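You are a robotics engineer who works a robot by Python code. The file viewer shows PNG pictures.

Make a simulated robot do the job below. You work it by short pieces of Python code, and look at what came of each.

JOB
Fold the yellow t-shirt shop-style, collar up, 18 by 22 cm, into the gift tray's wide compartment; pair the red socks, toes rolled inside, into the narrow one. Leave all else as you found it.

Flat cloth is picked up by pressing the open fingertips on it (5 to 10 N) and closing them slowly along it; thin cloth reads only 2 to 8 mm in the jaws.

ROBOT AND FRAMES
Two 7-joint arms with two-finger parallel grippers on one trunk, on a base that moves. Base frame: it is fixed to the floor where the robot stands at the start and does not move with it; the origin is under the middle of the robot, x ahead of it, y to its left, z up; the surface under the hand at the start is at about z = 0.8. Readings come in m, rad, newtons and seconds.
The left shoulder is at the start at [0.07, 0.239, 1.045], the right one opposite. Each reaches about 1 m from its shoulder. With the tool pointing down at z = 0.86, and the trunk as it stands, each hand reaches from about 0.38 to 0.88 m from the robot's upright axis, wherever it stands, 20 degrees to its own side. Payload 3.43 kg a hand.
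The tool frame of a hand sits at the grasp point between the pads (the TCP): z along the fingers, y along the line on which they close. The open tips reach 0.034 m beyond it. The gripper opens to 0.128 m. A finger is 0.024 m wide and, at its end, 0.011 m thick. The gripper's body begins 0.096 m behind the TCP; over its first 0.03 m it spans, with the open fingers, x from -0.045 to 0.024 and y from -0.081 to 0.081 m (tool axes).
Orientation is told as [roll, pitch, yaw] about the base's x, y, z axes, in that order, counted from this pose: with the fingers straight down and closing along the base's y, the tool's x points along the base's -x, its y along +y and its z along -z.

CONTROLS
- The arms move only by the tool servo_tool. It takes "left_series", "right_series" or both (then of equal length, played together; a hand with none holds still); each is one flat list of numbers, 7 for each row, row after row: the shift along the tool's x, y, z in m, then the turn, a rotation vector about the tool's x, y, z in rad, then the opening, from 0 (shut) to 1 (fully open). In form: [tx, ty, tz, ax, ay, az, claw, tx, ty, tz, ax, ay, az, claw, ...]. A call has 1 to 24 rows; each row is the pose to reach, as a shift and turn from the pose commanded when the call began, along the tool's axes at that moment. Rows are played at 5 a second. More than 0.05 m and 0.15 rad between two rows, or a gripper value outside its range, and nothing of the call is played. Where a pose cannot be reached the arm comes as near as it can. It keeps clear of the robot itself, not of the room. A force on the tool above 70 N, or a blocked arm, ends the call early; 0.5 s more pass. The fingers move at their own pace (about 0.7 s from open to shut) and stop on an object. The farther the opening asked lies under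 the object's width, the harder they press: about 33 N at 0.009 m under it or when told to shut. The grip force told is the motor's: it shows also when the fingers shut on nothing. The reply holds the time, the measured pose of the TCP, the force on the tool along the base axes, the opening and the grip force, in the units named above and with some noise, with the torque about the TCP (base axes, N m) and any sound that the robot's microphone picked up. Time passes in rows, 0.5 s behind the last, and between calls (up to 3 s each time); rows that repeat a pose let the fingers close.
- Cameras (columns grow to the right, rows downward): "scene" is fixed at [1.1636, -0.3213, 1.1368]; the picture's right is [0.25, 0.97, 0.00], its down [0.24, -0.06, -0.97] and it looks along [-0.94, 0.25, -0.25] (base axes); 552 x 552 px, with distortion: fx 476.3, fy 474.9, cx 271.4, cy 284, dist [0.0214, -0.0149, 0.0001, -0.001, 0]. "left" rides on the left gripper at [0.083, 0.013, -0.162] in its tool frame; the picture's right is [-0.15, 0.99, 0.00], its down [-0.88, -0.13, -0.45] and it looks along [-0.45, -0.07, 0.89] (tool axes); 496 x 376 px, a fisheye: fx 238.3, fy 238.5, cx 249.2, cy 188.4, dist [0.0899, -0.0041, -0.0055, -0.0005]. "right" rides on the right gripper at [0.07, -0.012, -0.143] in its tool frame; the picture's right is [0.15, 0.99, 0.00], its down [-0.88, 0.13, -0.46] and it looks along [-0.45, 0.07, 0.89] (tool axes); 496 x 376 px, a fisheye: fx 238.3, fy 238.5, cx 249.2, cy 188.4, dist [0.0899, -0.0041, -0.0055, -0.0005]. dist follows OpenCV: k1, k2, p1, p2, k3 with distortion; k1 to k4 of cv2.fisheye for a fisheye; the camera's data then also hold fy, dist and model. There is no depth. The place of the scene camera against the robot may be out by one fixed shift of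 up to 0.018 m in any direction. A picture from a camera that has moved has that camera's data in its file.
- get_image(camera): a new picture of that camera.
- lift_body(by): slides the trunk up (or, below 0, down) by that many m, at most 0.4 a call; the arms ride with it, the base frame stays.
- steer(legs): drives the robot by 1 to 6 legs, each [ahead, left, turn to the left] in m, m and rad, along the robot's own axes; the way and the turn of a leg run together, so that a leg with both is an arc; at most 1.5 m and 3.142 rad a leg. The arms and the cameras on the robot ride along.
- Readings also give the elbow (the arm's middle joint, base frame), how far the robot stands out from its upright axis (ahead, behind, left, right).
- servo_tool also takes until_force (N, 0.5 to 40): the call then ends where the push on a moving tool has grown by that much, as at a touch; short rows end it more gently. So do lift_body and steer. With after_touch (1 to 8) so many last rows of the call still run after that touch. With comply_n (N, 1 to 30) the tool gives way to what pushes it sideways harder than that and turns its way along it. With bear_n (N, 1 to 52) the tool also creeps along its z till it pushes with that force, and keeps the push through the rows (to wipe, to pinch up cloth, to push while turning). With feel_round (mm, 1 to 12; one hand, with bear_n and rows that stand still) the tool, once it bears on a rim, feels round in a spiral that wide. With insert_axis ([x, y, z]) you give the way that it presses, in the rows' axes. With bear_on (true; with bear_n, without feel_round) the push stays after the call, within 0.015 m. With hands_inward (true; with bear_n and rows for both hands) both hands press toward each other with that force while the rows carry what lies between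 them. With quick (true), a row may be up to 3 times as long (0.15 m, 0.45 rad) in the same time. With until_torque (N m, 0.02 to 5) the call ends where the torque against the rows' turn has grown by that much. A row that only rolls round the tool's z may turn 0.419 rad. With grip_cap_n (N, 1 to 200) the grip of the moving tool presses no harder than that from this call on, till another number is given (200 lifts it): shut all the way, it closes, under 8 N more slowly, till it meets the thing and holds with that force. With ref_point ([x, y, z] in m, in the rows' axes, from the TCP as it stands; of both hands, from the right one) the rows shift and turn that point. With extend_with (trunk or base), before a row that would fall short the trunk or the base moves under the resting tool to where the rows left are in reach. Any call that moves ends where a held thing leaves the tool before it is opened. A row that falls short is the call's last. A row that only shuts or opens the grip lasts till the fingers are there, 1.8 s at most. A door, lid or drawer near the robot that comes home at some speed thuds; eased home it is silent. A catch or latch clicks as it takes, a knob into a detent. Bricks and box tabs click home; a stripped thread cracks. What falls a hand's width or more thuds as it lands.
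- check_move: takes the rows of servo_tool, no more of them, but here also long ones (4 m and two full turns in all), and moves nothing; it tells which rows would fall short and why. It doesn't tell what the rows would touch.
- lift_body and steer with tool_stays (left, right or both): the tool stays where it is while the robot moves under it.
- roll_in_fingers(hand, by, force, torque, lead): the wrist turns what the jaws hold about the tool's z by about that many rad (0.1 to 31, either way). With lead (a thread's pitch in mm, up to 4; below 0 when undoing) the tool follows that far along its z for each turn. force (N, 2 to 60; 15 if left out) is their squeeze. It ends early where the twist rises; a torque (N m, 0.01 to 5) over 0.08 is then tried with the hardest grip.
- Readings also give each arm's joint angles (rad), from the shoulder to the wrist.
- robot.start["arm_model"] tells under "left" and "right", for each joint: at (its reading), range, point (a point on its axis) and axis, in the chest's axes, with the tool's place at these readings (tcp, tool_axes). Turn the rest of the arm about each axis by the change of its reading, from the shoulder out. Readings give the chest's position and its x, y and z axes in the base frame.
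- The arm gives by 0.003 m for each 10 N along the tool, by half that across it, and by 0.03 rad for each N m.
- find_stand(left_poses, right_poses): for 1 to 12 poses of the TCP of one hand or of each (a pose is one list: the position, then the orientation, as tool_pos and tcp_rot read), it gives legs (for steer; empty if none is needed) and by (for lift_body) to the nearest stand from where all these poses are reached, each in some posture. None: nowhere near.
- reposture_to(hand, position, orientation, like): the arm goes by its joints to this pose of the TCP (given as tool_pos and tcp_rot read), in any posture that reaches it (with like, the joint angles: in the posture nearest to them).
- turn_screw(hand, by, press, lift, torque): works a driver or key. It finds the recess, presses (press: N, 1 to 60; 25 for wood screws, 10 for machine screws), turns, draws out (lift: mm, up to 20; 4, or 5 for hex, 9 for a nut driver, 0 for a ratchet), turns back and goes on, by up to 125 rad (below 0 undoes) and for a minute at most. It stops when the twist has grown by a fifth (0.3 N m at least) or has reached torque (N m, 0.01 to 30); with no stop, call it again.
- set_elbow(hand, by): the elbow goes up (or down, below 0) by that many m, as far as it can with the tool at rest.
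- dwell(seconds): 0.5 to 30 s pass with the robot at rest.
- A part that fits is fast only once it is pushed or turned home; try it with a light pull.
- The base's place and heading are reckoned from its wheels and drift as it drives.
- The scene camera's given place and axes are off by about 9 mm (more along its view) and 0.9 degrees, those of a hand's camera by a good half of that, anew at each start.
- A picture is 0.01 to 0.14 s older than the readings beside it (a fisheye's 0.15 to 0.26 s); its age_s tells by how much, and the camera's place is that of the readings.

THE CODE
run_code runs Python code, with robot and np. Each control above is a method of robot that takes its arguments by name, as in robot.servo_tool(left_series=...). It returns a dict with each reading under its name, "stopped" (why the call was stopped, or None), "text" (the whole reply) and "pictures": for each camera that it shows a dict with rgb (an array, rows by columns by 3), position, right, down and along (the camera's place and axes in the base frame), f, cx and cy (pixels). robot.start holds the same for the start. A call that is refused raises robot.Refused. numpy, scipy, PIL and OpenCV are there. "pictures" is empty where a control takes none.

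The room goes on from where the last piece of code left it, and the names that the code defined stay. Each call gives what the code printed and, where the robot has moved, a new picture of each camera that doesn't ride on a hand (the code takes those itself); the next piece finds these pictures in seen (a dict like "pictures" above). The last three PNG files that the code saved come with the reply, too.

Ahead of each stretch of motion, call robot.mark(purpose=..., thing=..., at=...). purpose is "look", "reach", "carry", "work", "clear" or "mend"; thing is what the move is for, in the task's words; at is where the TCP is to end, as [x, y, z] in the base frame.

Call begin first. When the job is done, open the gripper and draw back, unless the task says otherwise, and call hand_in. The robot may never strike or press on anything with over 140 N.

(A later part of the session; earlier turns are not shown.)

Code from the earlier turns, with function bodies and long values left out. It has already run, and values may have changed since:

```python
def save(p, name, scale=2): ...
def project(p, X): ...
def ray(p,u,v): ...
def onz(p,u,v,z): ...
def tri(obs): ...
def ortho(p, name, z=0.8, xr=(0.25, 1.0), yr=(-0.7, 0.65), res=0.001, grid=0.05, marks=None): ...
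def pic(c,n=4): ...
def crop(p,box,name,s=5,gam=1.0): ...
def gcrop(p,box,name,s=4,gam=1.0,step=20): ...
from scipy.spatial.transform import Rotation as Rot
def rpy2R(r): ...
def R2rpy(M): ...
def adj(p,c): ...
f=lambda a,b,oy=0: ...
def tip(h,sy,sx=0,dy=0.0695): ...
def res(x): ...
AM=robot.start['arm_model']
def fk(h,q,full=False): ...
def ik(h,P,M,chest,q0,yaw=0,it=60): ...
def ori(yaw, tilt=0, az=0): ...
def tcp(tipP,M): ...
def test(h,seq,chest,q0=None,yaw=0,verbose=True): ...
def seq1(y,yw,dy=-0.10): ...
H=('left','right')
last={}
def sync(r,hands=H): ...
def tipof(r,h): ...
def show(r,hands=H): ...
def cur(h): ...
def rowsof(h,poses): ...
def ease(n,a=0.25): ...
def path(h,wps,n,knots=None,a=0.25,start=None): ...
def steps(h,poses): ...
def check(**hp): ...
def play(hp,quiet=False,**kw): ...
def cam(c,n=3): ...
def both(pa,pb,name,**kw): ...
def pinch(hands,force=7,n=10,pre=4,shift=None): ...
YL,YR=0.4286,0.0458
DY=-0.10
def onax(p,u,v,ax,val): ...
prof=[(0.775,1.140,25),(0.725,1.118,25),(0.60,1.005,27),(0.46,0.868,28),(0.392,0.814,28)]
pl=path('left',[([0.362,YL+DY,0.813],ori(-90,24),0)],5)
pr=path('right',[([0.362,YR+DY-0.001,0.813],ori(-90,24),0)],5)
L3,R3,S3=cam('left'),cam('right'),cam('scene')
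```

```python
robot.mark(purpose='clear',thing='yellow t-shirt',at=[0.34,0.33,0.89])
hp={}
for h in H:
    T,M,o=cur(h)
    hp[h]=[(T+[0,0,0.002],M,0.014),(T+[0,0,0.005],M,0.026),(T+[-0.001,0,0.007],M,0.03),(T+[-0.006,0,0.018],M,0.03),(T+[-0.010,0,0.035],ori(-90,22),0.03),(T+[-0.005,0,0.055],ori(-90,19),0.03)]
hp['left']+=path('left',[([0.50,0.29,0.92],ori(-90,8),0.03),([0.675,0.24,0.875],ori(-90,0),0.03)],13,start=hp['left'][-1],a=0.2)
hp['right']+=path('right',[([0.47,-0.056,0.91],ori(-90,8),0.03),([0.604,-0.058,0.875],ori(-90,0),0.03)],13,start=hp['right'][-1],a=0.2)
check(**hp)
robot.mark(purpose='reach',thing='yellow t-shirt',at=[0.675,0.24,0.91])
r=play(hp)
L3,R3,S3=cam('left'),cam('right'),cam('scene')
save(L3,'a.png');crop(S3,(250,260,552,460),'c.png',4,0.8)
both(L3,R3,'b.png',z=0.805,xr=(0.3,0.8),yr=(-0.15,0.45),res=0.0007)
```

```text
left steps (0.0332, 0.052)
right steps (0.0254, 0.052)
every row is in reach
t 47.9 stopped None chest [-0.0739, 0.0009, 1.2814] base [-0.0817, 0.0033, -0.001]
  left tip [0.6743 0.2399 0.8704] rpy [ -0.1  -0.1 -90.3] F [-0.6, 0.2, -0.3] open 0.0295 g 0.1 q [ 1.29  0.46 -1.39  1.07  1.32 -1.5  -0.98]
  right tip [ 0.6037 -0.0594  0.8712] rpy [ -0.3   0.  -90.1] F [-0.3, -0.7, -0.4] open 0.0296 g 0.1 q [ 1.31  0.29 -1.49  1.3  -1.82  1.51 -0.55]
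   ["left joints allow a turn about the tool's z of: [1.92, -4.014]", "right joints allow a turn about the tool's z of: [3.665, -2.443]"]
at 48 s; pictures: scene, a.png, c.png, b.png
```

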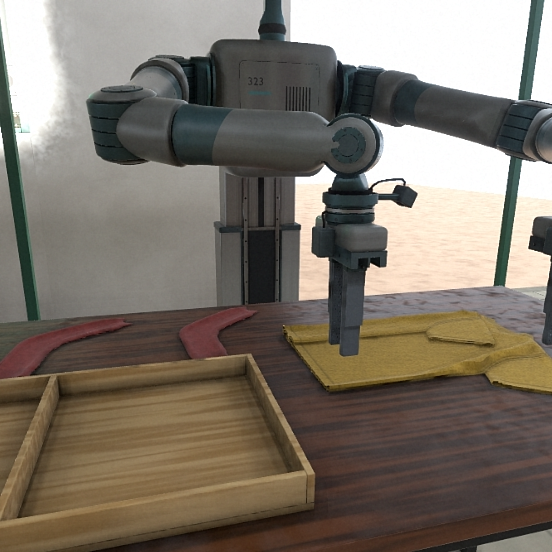

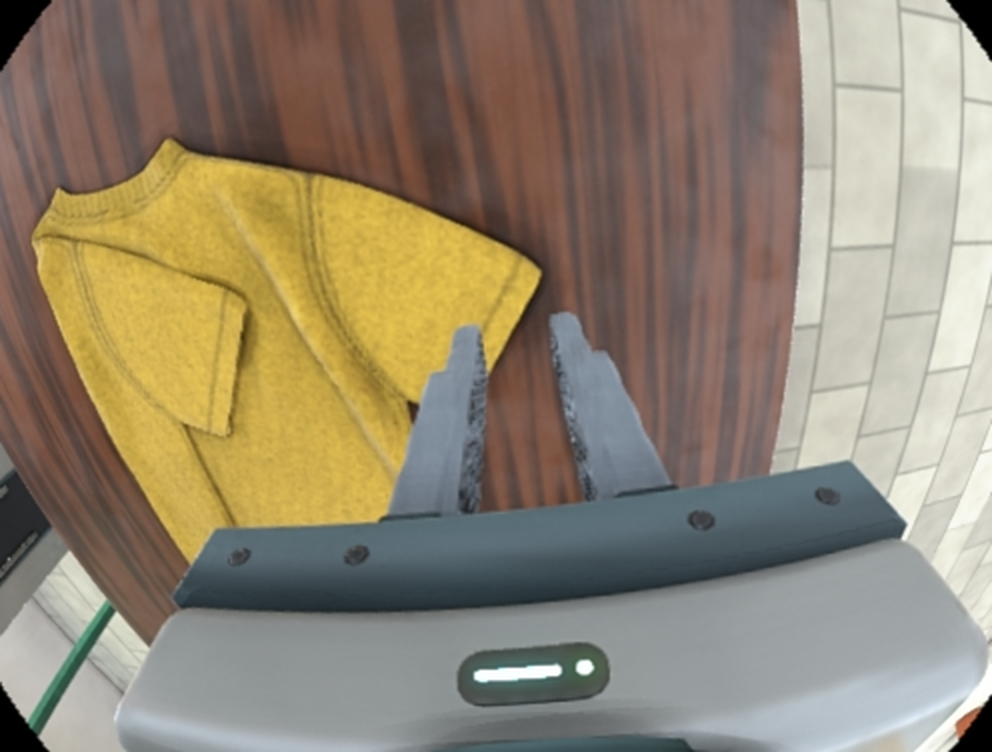

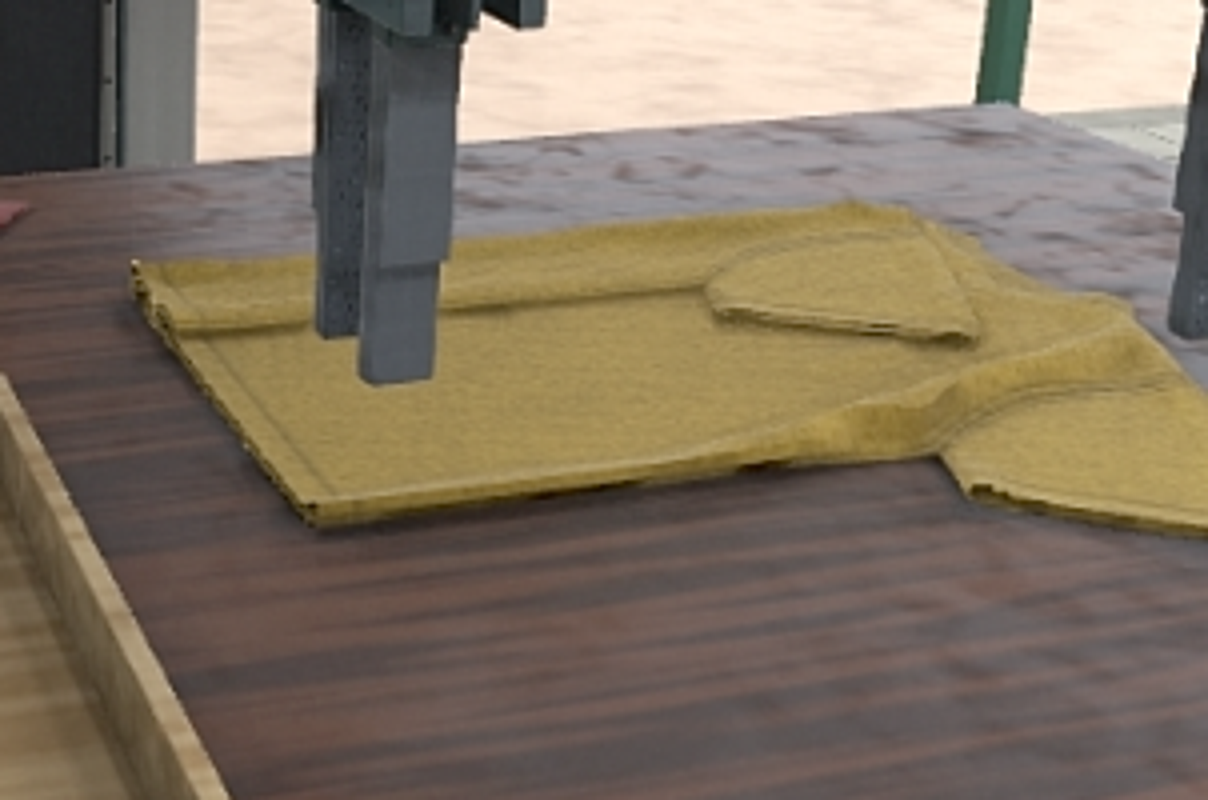

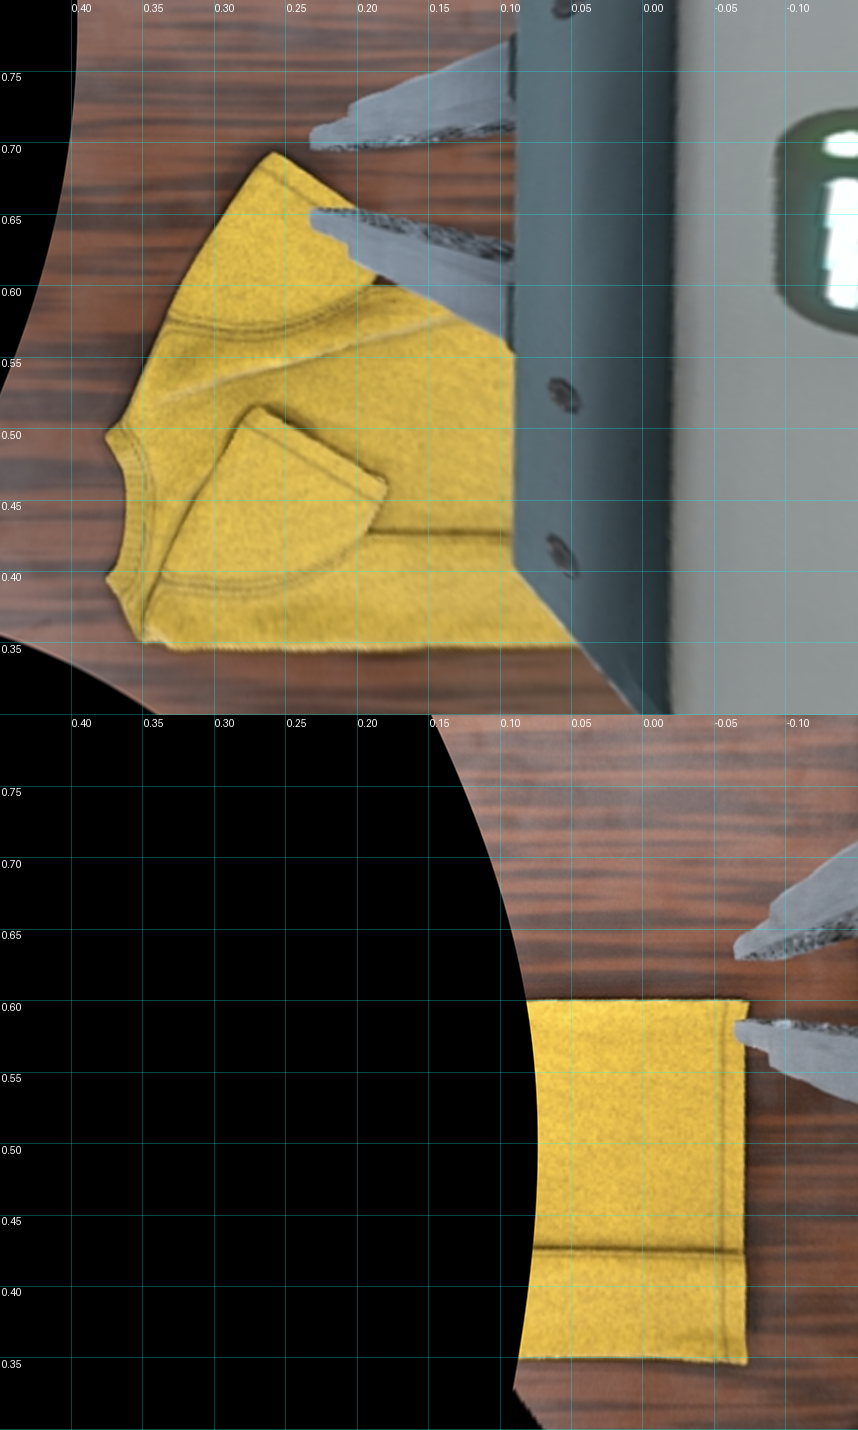

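```python
sync(r)
robot.mark(purpose='reach',thing='yellow t-shirt',at=[0.665,0.252,0.838])
pl=path('left',[([0.666,0.251,0.83],ori(-90),0.03),([0.665,0.252,0.806],ori(-90),0.03)],7)
pr=path('right',[([0.579,-0.055,0.83],ori(-90),0.03),([0.577,-0.055,0.806],ori(-90),0.03)],7)
r=play(dict(left=pl,right=pr))
robot.mark(purpose='work',thing='yellow t-shirt',at=[0.655,0.252,0.837])
r=pinch(H,force=7,n=8,pre=3,shift={'left':[-0.010,0,0],'right':[-0.010,0,0]})
L3,R3,S3=cam('left'),cam('right'),cam('scene')
save(L3,'a.png');save(R3,'b.png');crop(S3,(250,260,552,460),'c.png',4,0.8)
```

```text
t 49.8 stopped None chest [-0.0739, 0.0009, 1.2814] base [-0.0816, 0.0033, -0.001]
  left tip [0.6657 0.2529 0.8058] rpy [ -0.1   0.4 -89.8] F [-0.3, -0.2, -0.2] open 0.0295 g 0.1 q [ 1.2   0.46 -1.4   1.02  1.27 -1.41 -1.  ]
  right tip [ 0.5774 -0.0546  0.8059] rpy [  0.1  -0.2 -90.1] F [-0.3, -0.9, -0.2] open 0.0296 g 0.0 q [ 1.22  0.29 -1.54  1.34 -1.9   1.43 -0.5 ]
   ["left joints allow a turn about the tool's z of: [1.92, -4.887]", "right joints allow a turn about the tool's z of: [4.014, -2.443]"]
t 52.6 stopped None chest [-0.0752, 0.0007, 1.2814] base [-0.0816, 0.0033, -0.001]
  left tip [0.6565 0.2524 0.8032] rpy [  0.5   0.2 -89.7] F [2.3, -0.3, 6.7] open 0.0023 g 12.1 q [ 1.19  0.48 -1.39  1.08  1.26 -1.4  -0.97]
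  right tip [ 0.5689 -0.0537  0.8022] rpy [  0.3   0.2 -90. ] F [2.5, -0.1, 6.9] open 0.0032 g 32.8 q [ 1.21  0.3  -1.54  1.37 -1.9   1.42 -0.48]
   ["left joints allow a turn about the tool's z of: [1.92, -4.887]", "right joints allow a turn about the tool's z of: [4.014, -2.443]"]
at 53 s; pictures: scene, a.png, b.png, c.png
```

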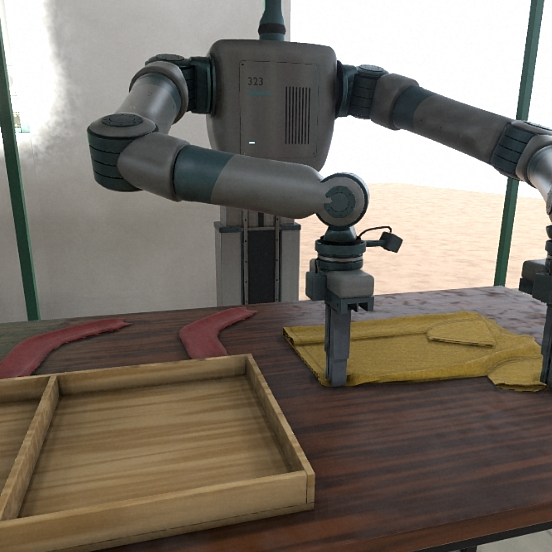

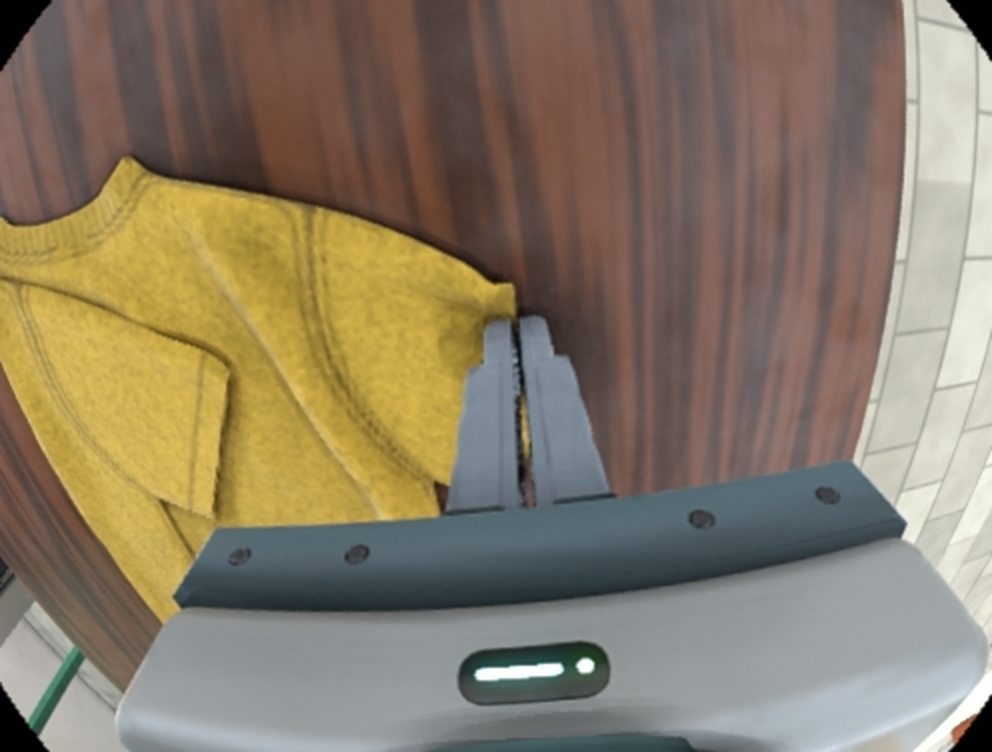

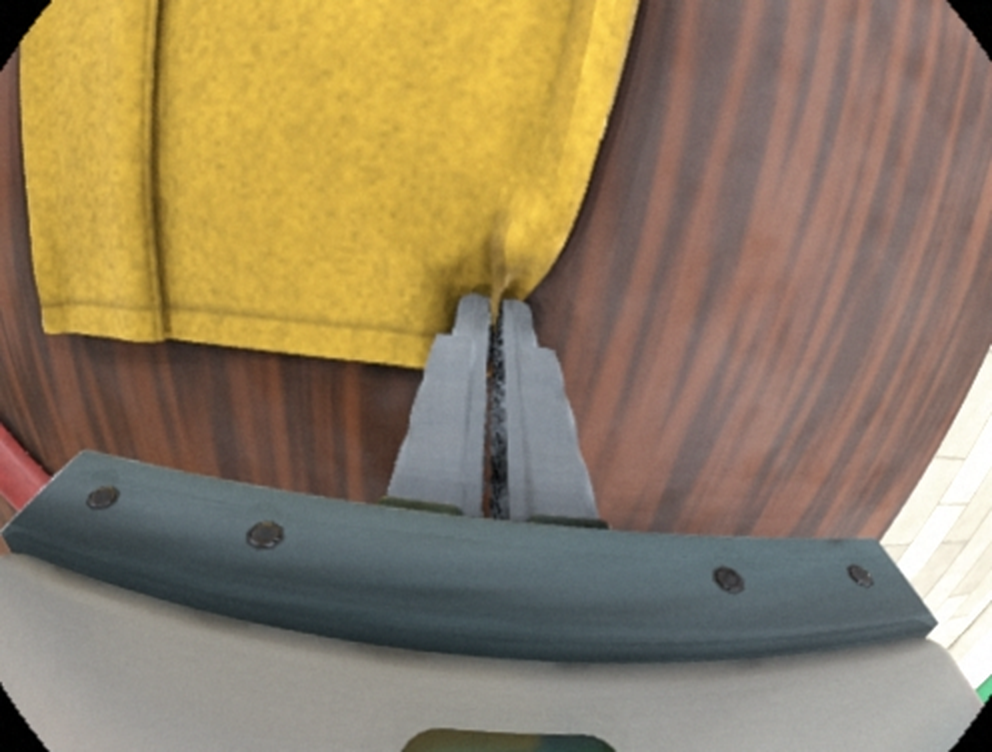

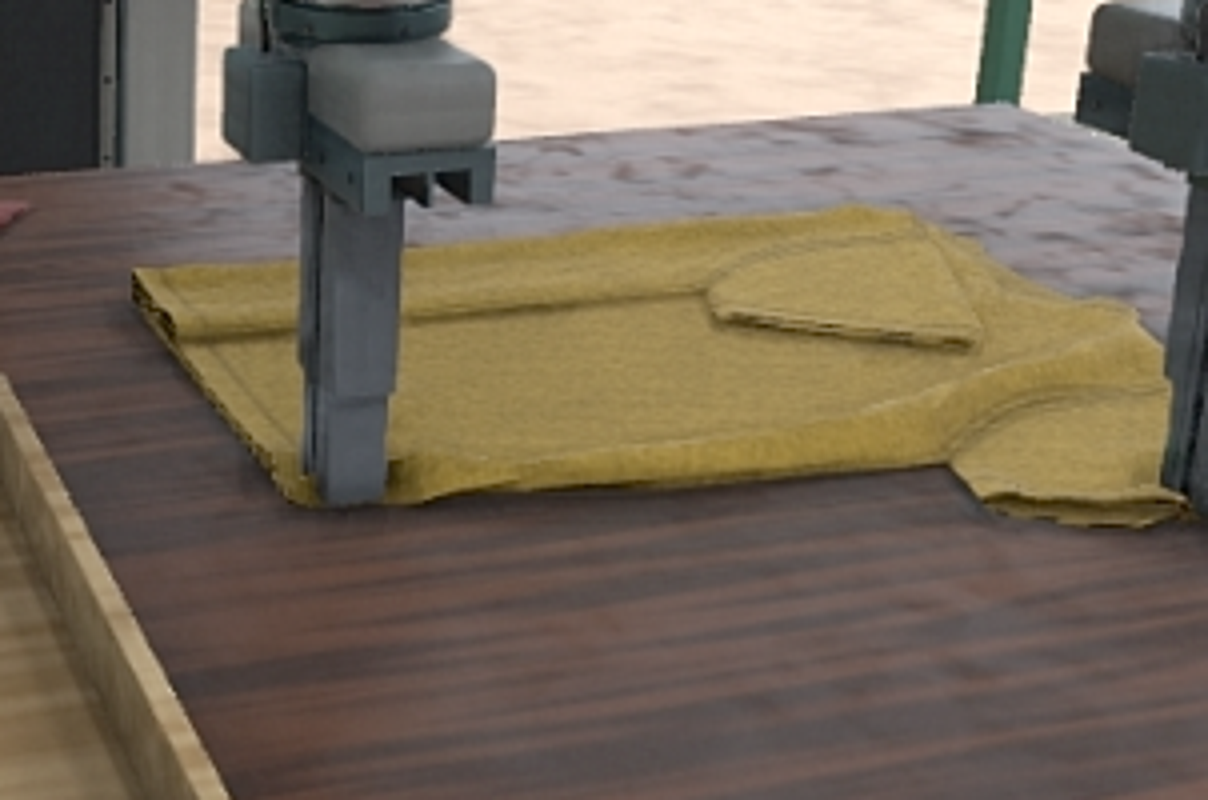

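```python
XF=0.538
def arc(h,x0,x1,hh,z1,y,ths,tilt):
    out=[]
    for th in ths:
        f=th/np.pi
        out.append((np.array([(x0+x1)/2+(x0-x1)/2*np.cos(th),y,0.805+hh*np.sin(th)+f*(z1-0.805)]),ori(-90,tilt*f),0))
    return out
ths=np.pi*ease(22,0.2)
AL=arc('left',0.6565,0.418,0.095,0.826,0.2524,ths,22)
AR=arc('right',0.569,0.500,0.034,0.824,-0.0537,ths,35)
check(left=AL,right=AR)
robot.mark(purpose='work',thing='yellow t-shirt',at=[0.405,0.252,0.857])
r=play(dict(left=AL[:15],right=AR[:15]))
L3,R3,S3=cam('left'),cam('right'),cam('scene')
save(L3,'a.png');save(R3,'b.png');crop(S3,(250,240,552,440),'c.png',4,0.8)
```

```text
left steps (0.0206, 0.02)
right steps (0.0071, 0.032)
every row is in reach
t 56.2 stopped None chest [-0.0753, 0.0014, 1.282] base [-0.0817, 0.0033, -0.001]
  left tip [0.4628 0.2525 0.8929] rpy [ 15.2   0.1 -89.9] F [0.4, -0.1, -0.3] open 0.0023 g 11.6 q [ 1.11  0.92 -1.38  2.18  0.99 -1.5  -0.32]
  right tip [ 0.5118 -0.0534  0.8415] rpy [ 24.7  -0.2 -90.2] F [-1.4, -0.5, 0.2] open 0.003 g 33.0 q [ 1.18  0.43 -1.65  1.96 -2.42  1.5   0.03]
   ["left joints allow a turn about the tool's z of: [2.793, -3.665]", "right joints allow a turn about the tool's z of: [3.665, -3.665]"]
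at 57 s; pictures: scene, a.png, b.png, c.png
```

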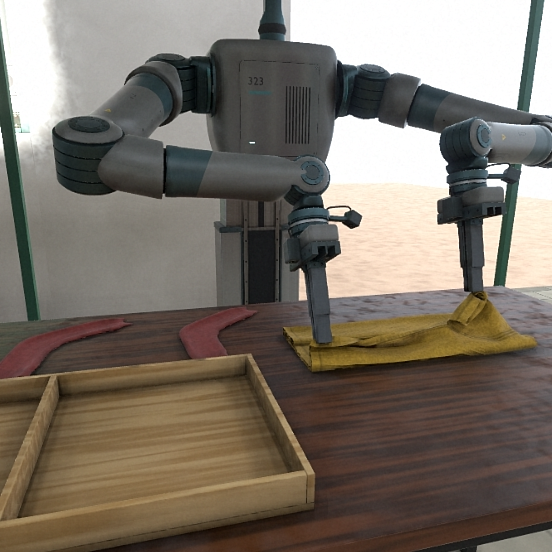

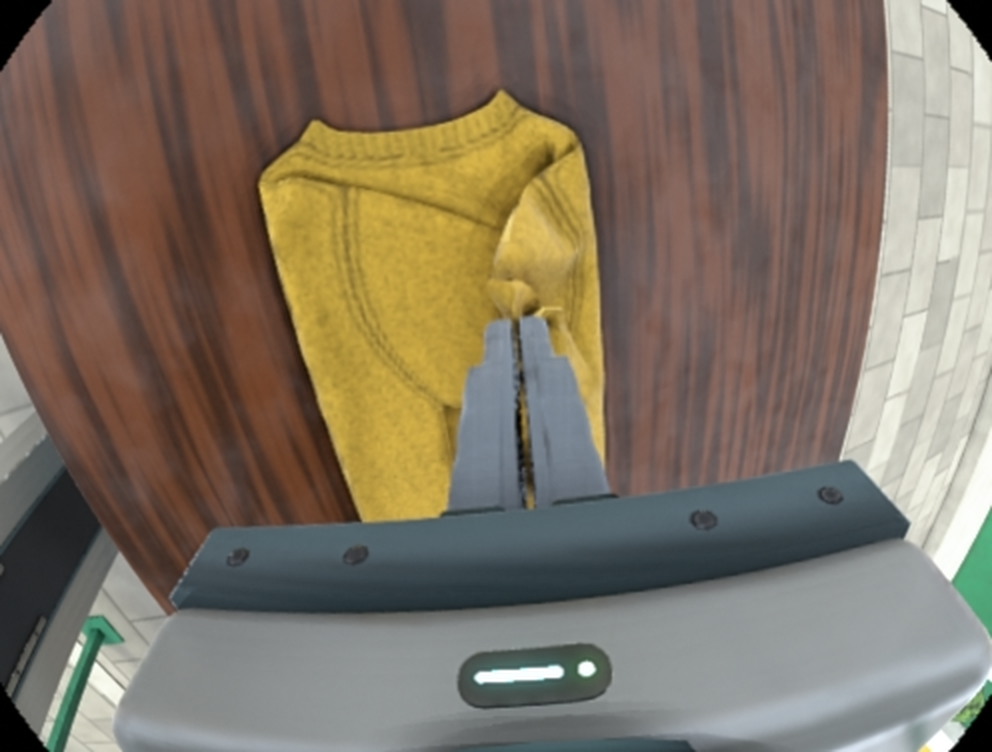

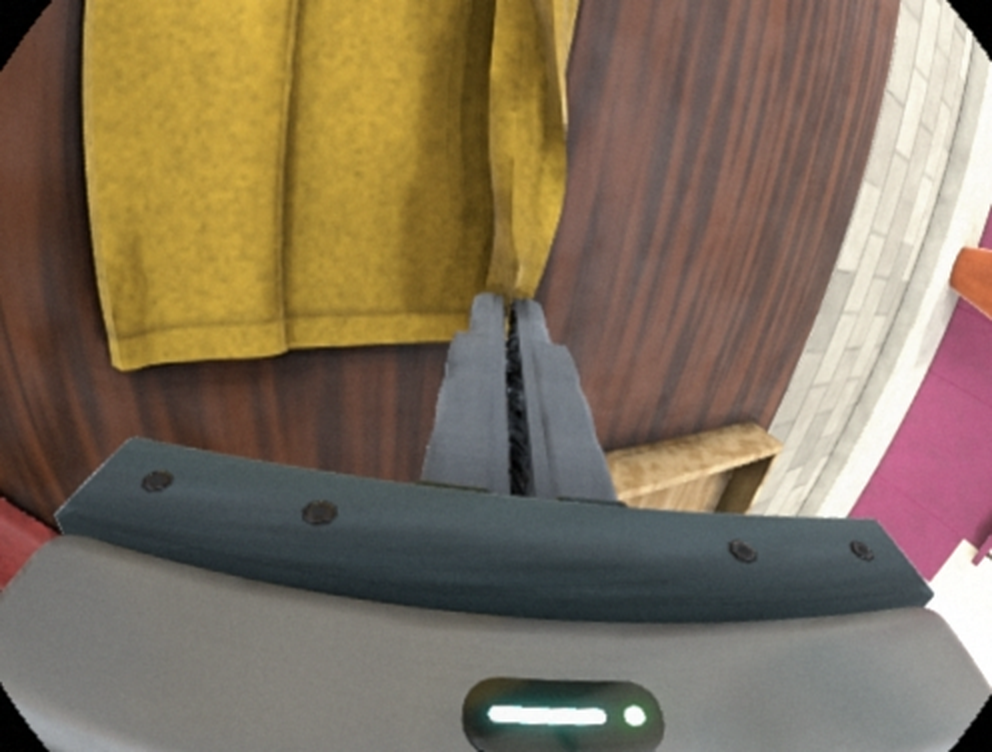

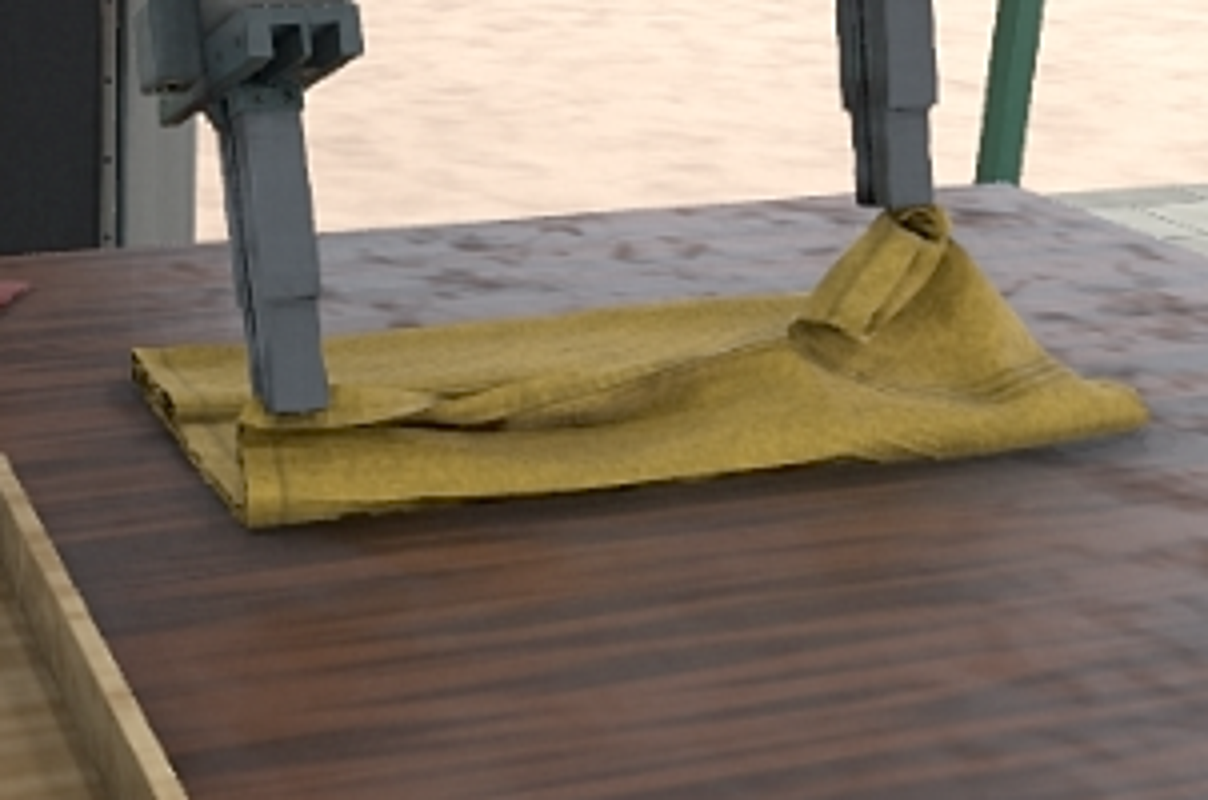

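```python
r=play(dict(left=AL[15:],right=AR[15:]))
L3,R3,S3=cam('left'),cam('right'),cam('scene')
save(L3,'a.png');crop(S3,(250,240,552,440),'c.png',4,0.8)
both(L3,R3,'b.png',z=0.81,xr=(0.3,0.6),yr=(-0.15,0.45),res=0.0005)
```

```text
t 58.6 stopped None chest [-0.0758, 0.0012, 1.2804] base [-0.0816, 0.0033, -0.001]
  left tip [0.4165 0.2526 0.8248] rpy [ 21.5   0.2 -89.8] F [-0.2, -0.3, 0.1] open 0.0021 g 11.3 q [ 0.94  0.95 -1.48  2.3   0.64 -1.42 -0.18]
  right tip [ 0.499  -0.0542  0.8202] rpy [ 34.6  -0.2 -90.2] F [-2.4, 0.5, 0.0] open 0.003 g 33.7 q [ 1.11  0.43 -1.73  2.04 -2.71  1.55  0.15]
   ["left joints allow a turn about the tool's z of: [3.491, -4.712]", "right joints allow a turn about the tool's z of: [3.142, -3.84]"]
at 59 s; pictures: scene, a.png, c.png, b.png
```

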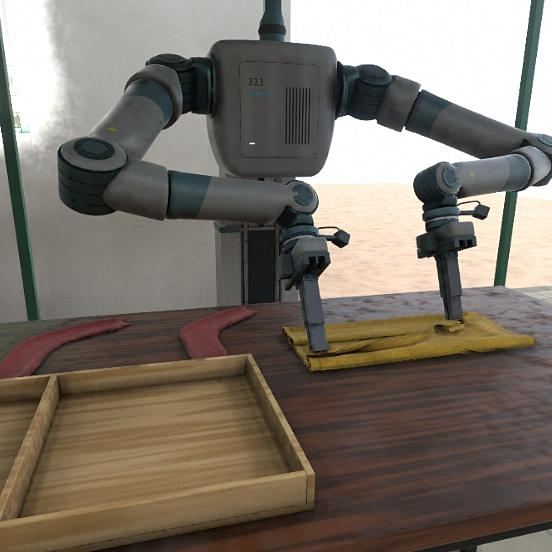

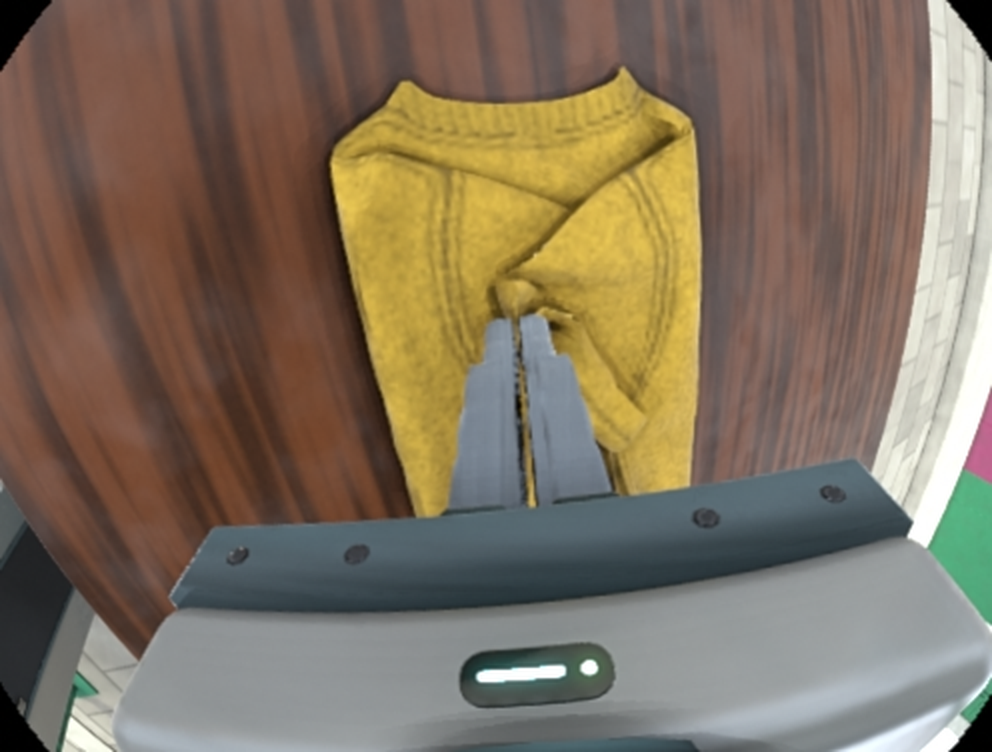

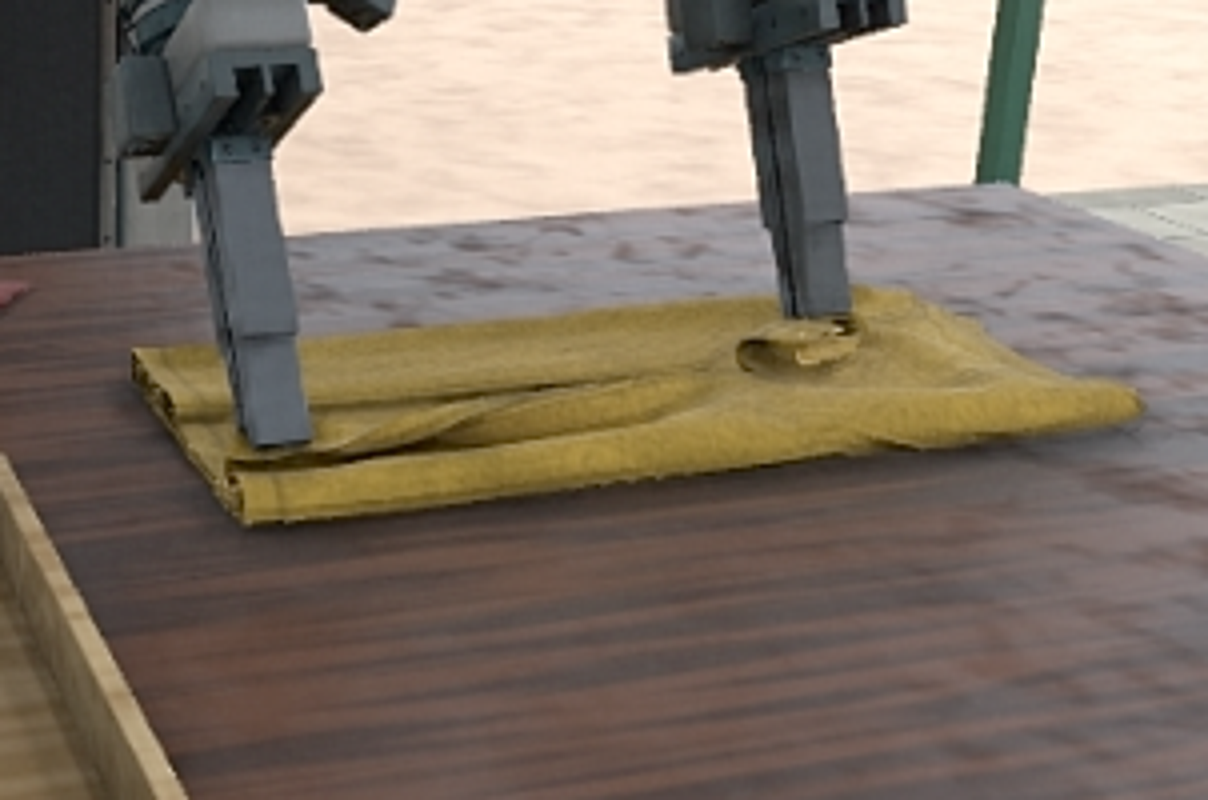

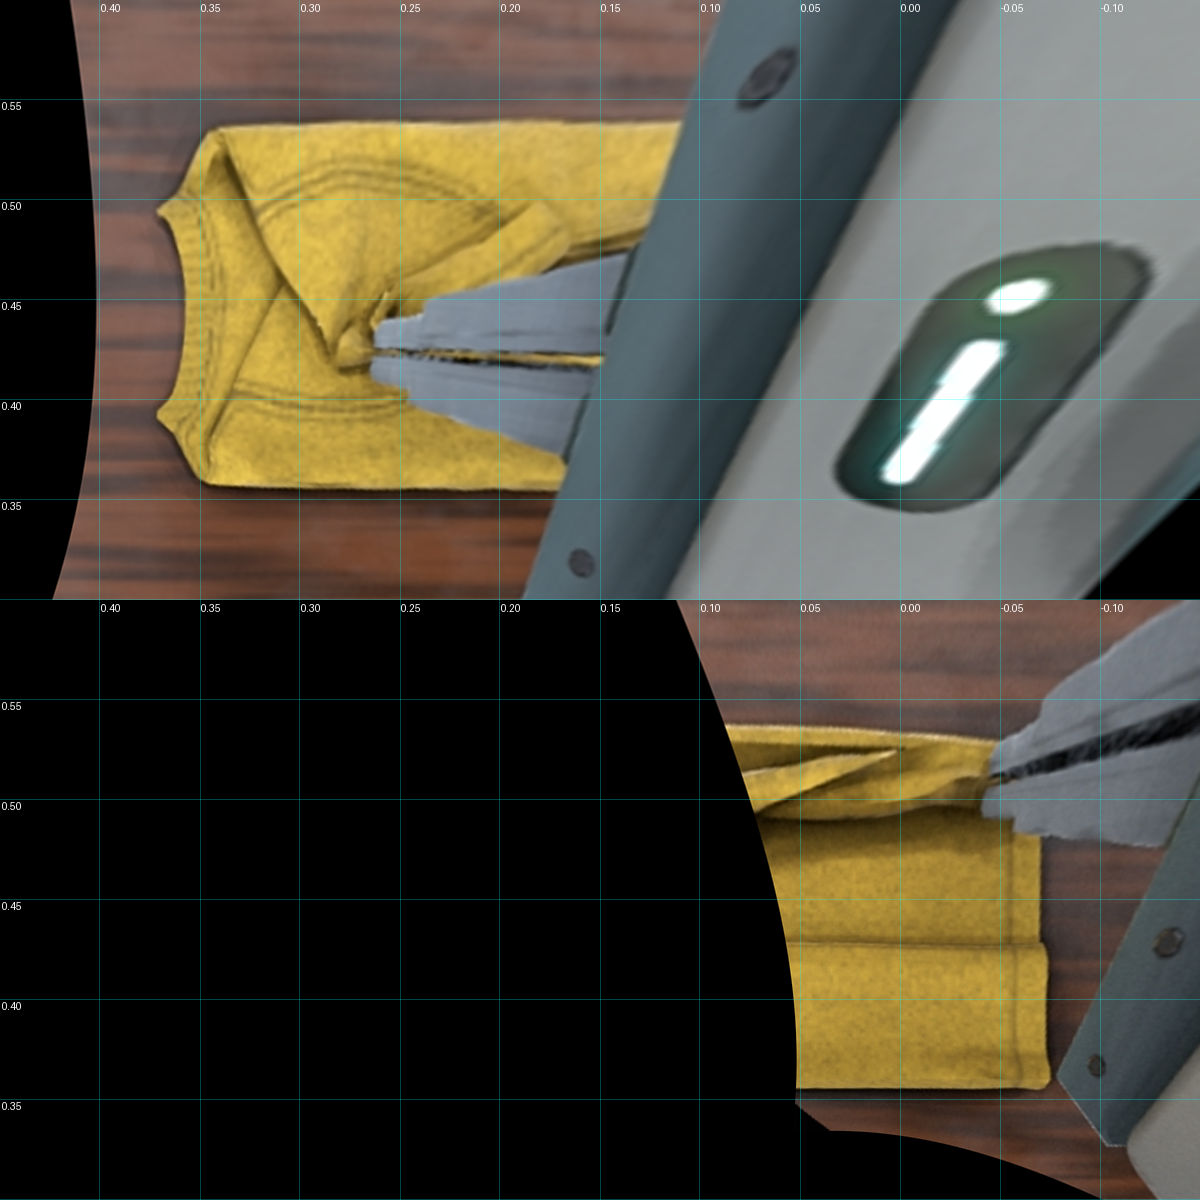

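```python
robot.mark(purpose='clear',thing='yellow t-shirt',at=[0.40,0.28,0.95])
hp={}
for h,dz in (('left',0.004),('right',0.001)):
    T,M,o=cur(h)
    hp[h]=[(T+[0,0,dz],M,0.012),(T+[-0.003,0,dz],M,0.02),(T+[-0.010,0,dz],M,0.02),(T+[-0.020,0,dz],M,0.02),(T+[-0.030,0,dz+0.002],M,0.02),(T+[-0.038,0,dz+0.008],M,0.02),(T+[-0.042,0,dz+0.024],M,0.02)]
hp['left']+=path('left',[([0.39,0.255,0.89],ori(-90,12),0.03),([0.43,0.26,0.93],ori(-90,0),0.04)],7,start=hp['left'][-1],a=0.2)
hp['right']+=path('right',[([0.455,-0.054,0.89],ori(-90,20),0.03),([0.45,-0.04,0.93],ori(-90,0),0.04)],7,start=hp['right'][-1],a=0.2)
check(**hp)
r=play(hp)
L3,R3,S3=cam('left'),cam('right'),cam('scene')
save(L3,'a.png');crop(S3,(250,240,552,440),'c.png',4,0.8)
both(L3,R3,'b.png',z=0.81,xr=(0.3,0.6),yr=(-0.15,0.45),res=0.0005)
```

```text
left steps (0.0202, 0.064)
right steps (0.0181, 0.102)
every row is in reach
t 62.5 stopped None chest [-0.0751, 0.0014, 1.2817] base [-0.0817, 0.0033, -0.001]
  left tip [0.4296 0.2609 0.9286] rpy [ -0.7   0.1 -90. ] F [0.0, -0.3, 0.1] open 0.0403 g 0.1 q [ 1.21  0.9  -1.33  2.09  1.36 -1.65 -0.41]
  right tip [ 0.449  -0.0397  0.9269] rpy [ -0.5  -0.2 -90. ] F [-0.3, 0.0, -0.6] open 0.0403 g 0.0 q [ 1.29  0.39 -1.44  1.9  -1.81  1.68 -0.09]
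   ["left joints allow a turn about the tool's z of: [2.618, -3.491]", "right joints allow a turn about the tool's z of: [3.142, -2.967]"]
at 63 s; pictures: scene, a.png, c.png, b.png
```

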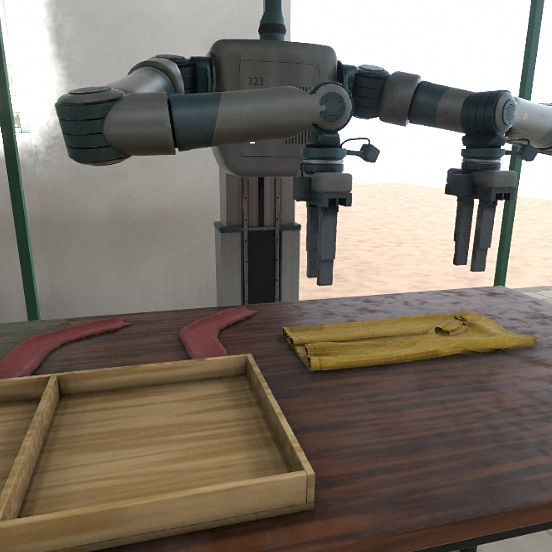

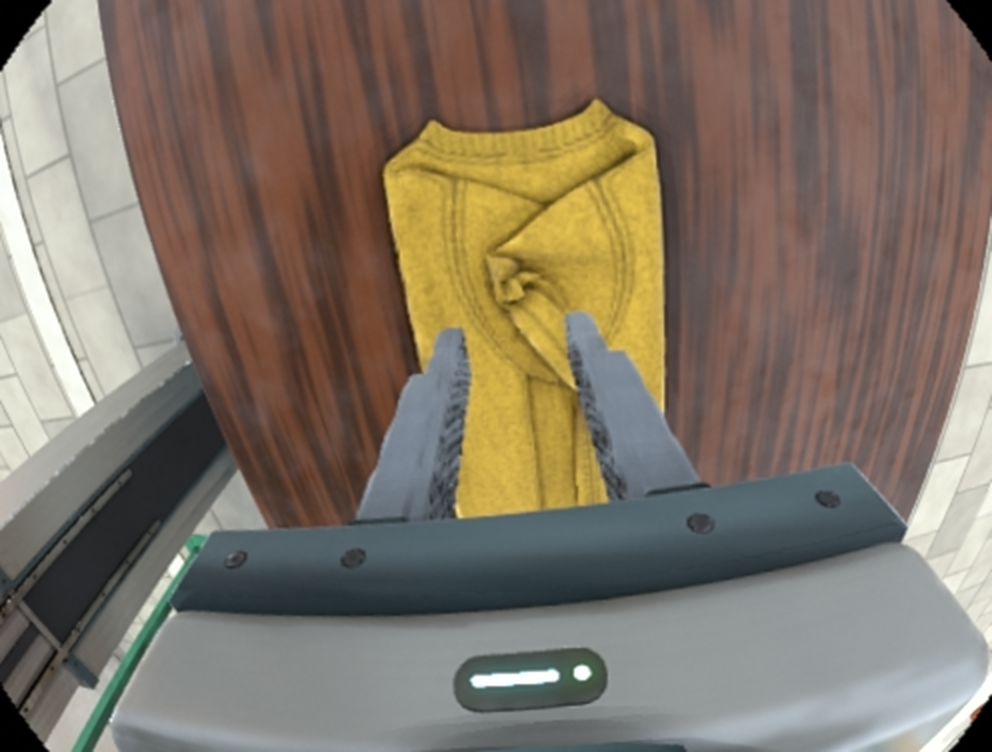

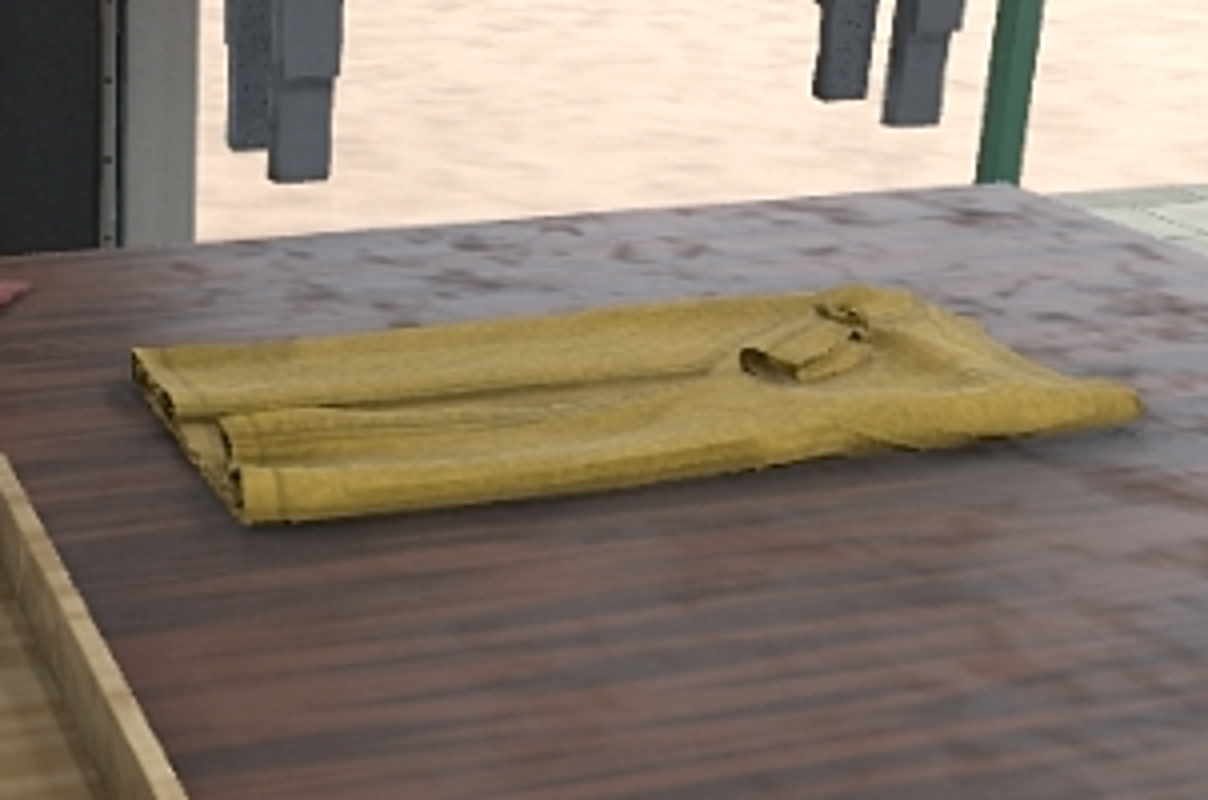

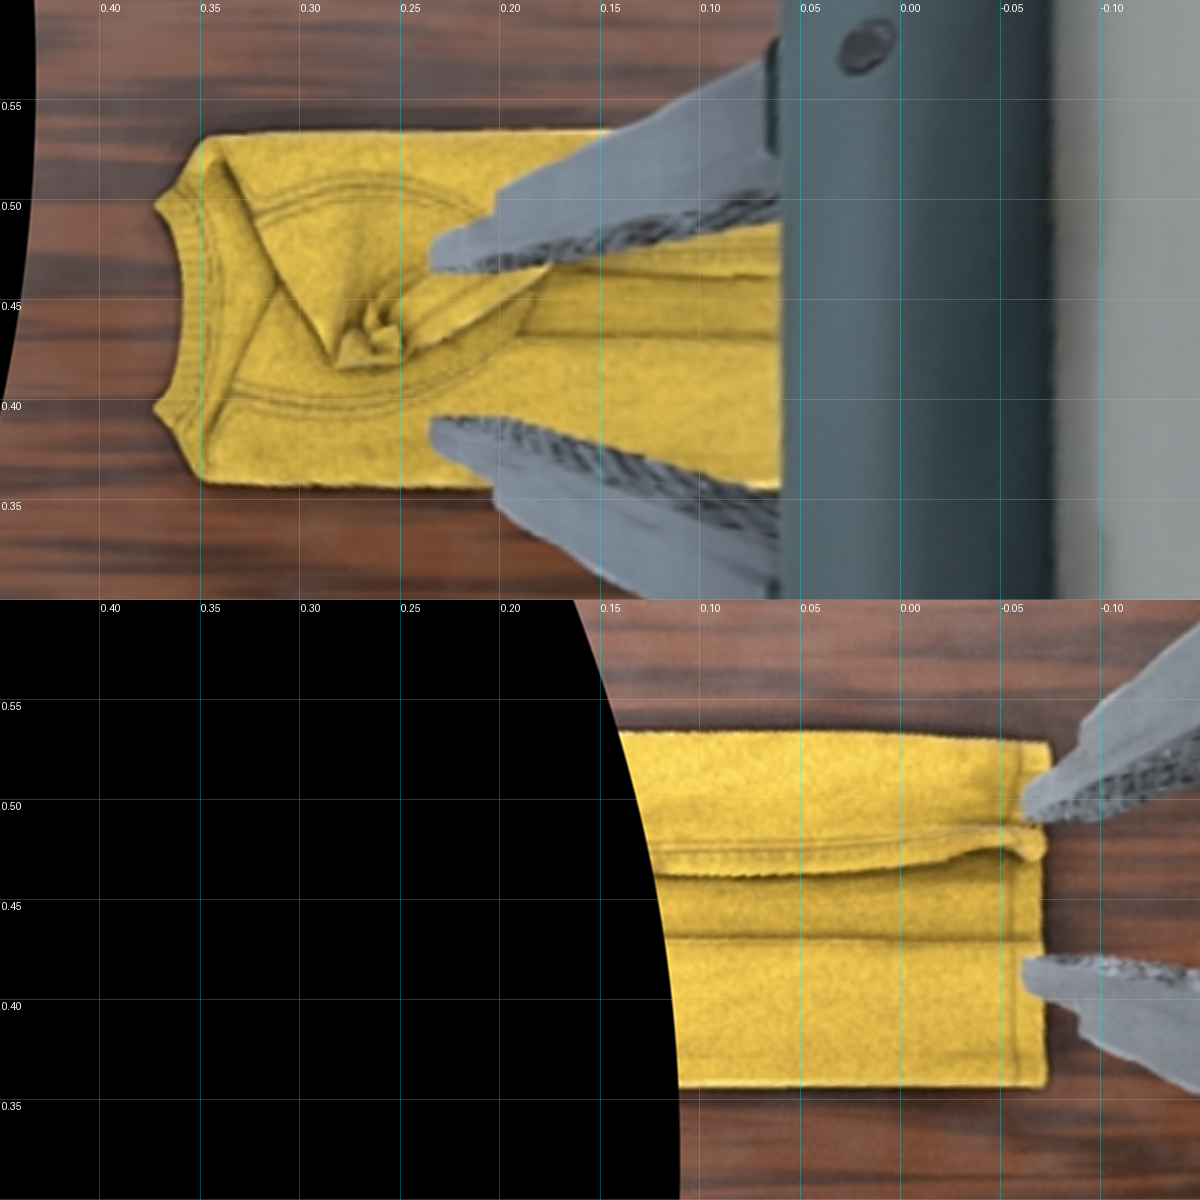

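```python
def segd(a,b,c,d):
    s=np.linspace(0,1,15)[:,None]; A=a+(b-a)*s; B=c+(d-c)*s
    return np.linalg.norm(A[:,None]-B[None],axis=2).min()
def links(h,q,chest,yaw=0):
    p,m,pts,_=fk(h,q,True); Rz=Rot.from_euler('z',yaw).as_matrix(); f=lambda v:Rz@v+chest
    return [(f(pts[1]),f(pts[3])),(f(pts[3]),f(pts[5])),(f(pts[5]),f(p-0.1*m[:,2]))]
def duo(seqL,seqR,chest,yaw=0,verbose=False,q0=None):
    chest=np.array(chest,float); q={h:np.array(last['r'][h+'_joint angles']) for h in H} if q0 is None else dict(q0); out=[]
    for a,b in zip(seqL,seqR):
        es=[];mg=[]
        for h,(P,M) in zip(H,(a,b)):
            q[h],e,el=ik(h,tcp(P,M),M,chest,q[h],yaw,it=30); es.append(e); rg=np.array(AM[h]['range']); mg.append(np.minimum(q[h]-rg[:,0],rg[:,1]-q[h]).min())
        A,B=links('left',q['left'],chest,yaw),links('right',q['right'],chest,yaw)
        dmin=min(segd(*u,*v) for u in A for v in B)
        out.append((max(es),min(mg),dmin))
        if verbose: print(np.round(a[0],2),np.round(q['left'],2),np.round(q['right'],2),np.round(out[-1],3))
    o=np.array(out); return np.round([o[:,0].max(),o[:,1].min(),o[:,2].min()],3)
def seqA(x,yw): return [([x,-0.055,0.88],ori(yw)),([x,-0.055,0.80],ori(yw)),([x,0.14,0.93],ori(yw,10,-90)),([x,0.33,0.83],ori(yw,20,-90)),([x,0.16,0.9],ori(yw)),([x,0.16,0.81],ori(yw)),([x+0.1,0.16,1.08],ori(yw))]
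for far in H:
  for bx in (-0.08,-0.15):
    for by in (0.0,0.08,0.16,0.24):
        s={h:(seqA(0.523,-180) if h==far else seqA(0.366,0)) for h in H}
        print(far,bx,by,duo(s['left'],s['right'],[bx+0.005,by,1.28]))
```

```text
left -0.08 0.0 [0.267 0.    0.112]
left -0.08 0.08 [0.108 0.    0.106]
left -0.08 0.16 [0.    0.051 0.119]
left -0.08 0.24 [0.127 0.    0.123]
left -0.15 0.0 [0.345 0.    0.083]
left -0.15 0.08 [0.152 0.    0.09 ]
left -0.15 0.16 [1.247 0.    0.152]
left -0.15 0.24 [1.204 0.    0.286]
right -0.08 0.0 [0.721 0.    0.116]
right -0.08 0.08 [0.884 0.    0.12 ]
right -0.08 0.16 [0.07  0.    0.123]
right -0.08 0.24 [0.008 0.    0.113]
right -0.15 0.0 [0.371 0.    0.124]
right -0.15 0.08 [0.23  0.04  0.063]
right -0.15 0.16 [0.79  0.    0.085]
right -0.15 0.24 [0.048 0.    0.09 ]
at 63 s; pictures: none, as the robot has not moved
```

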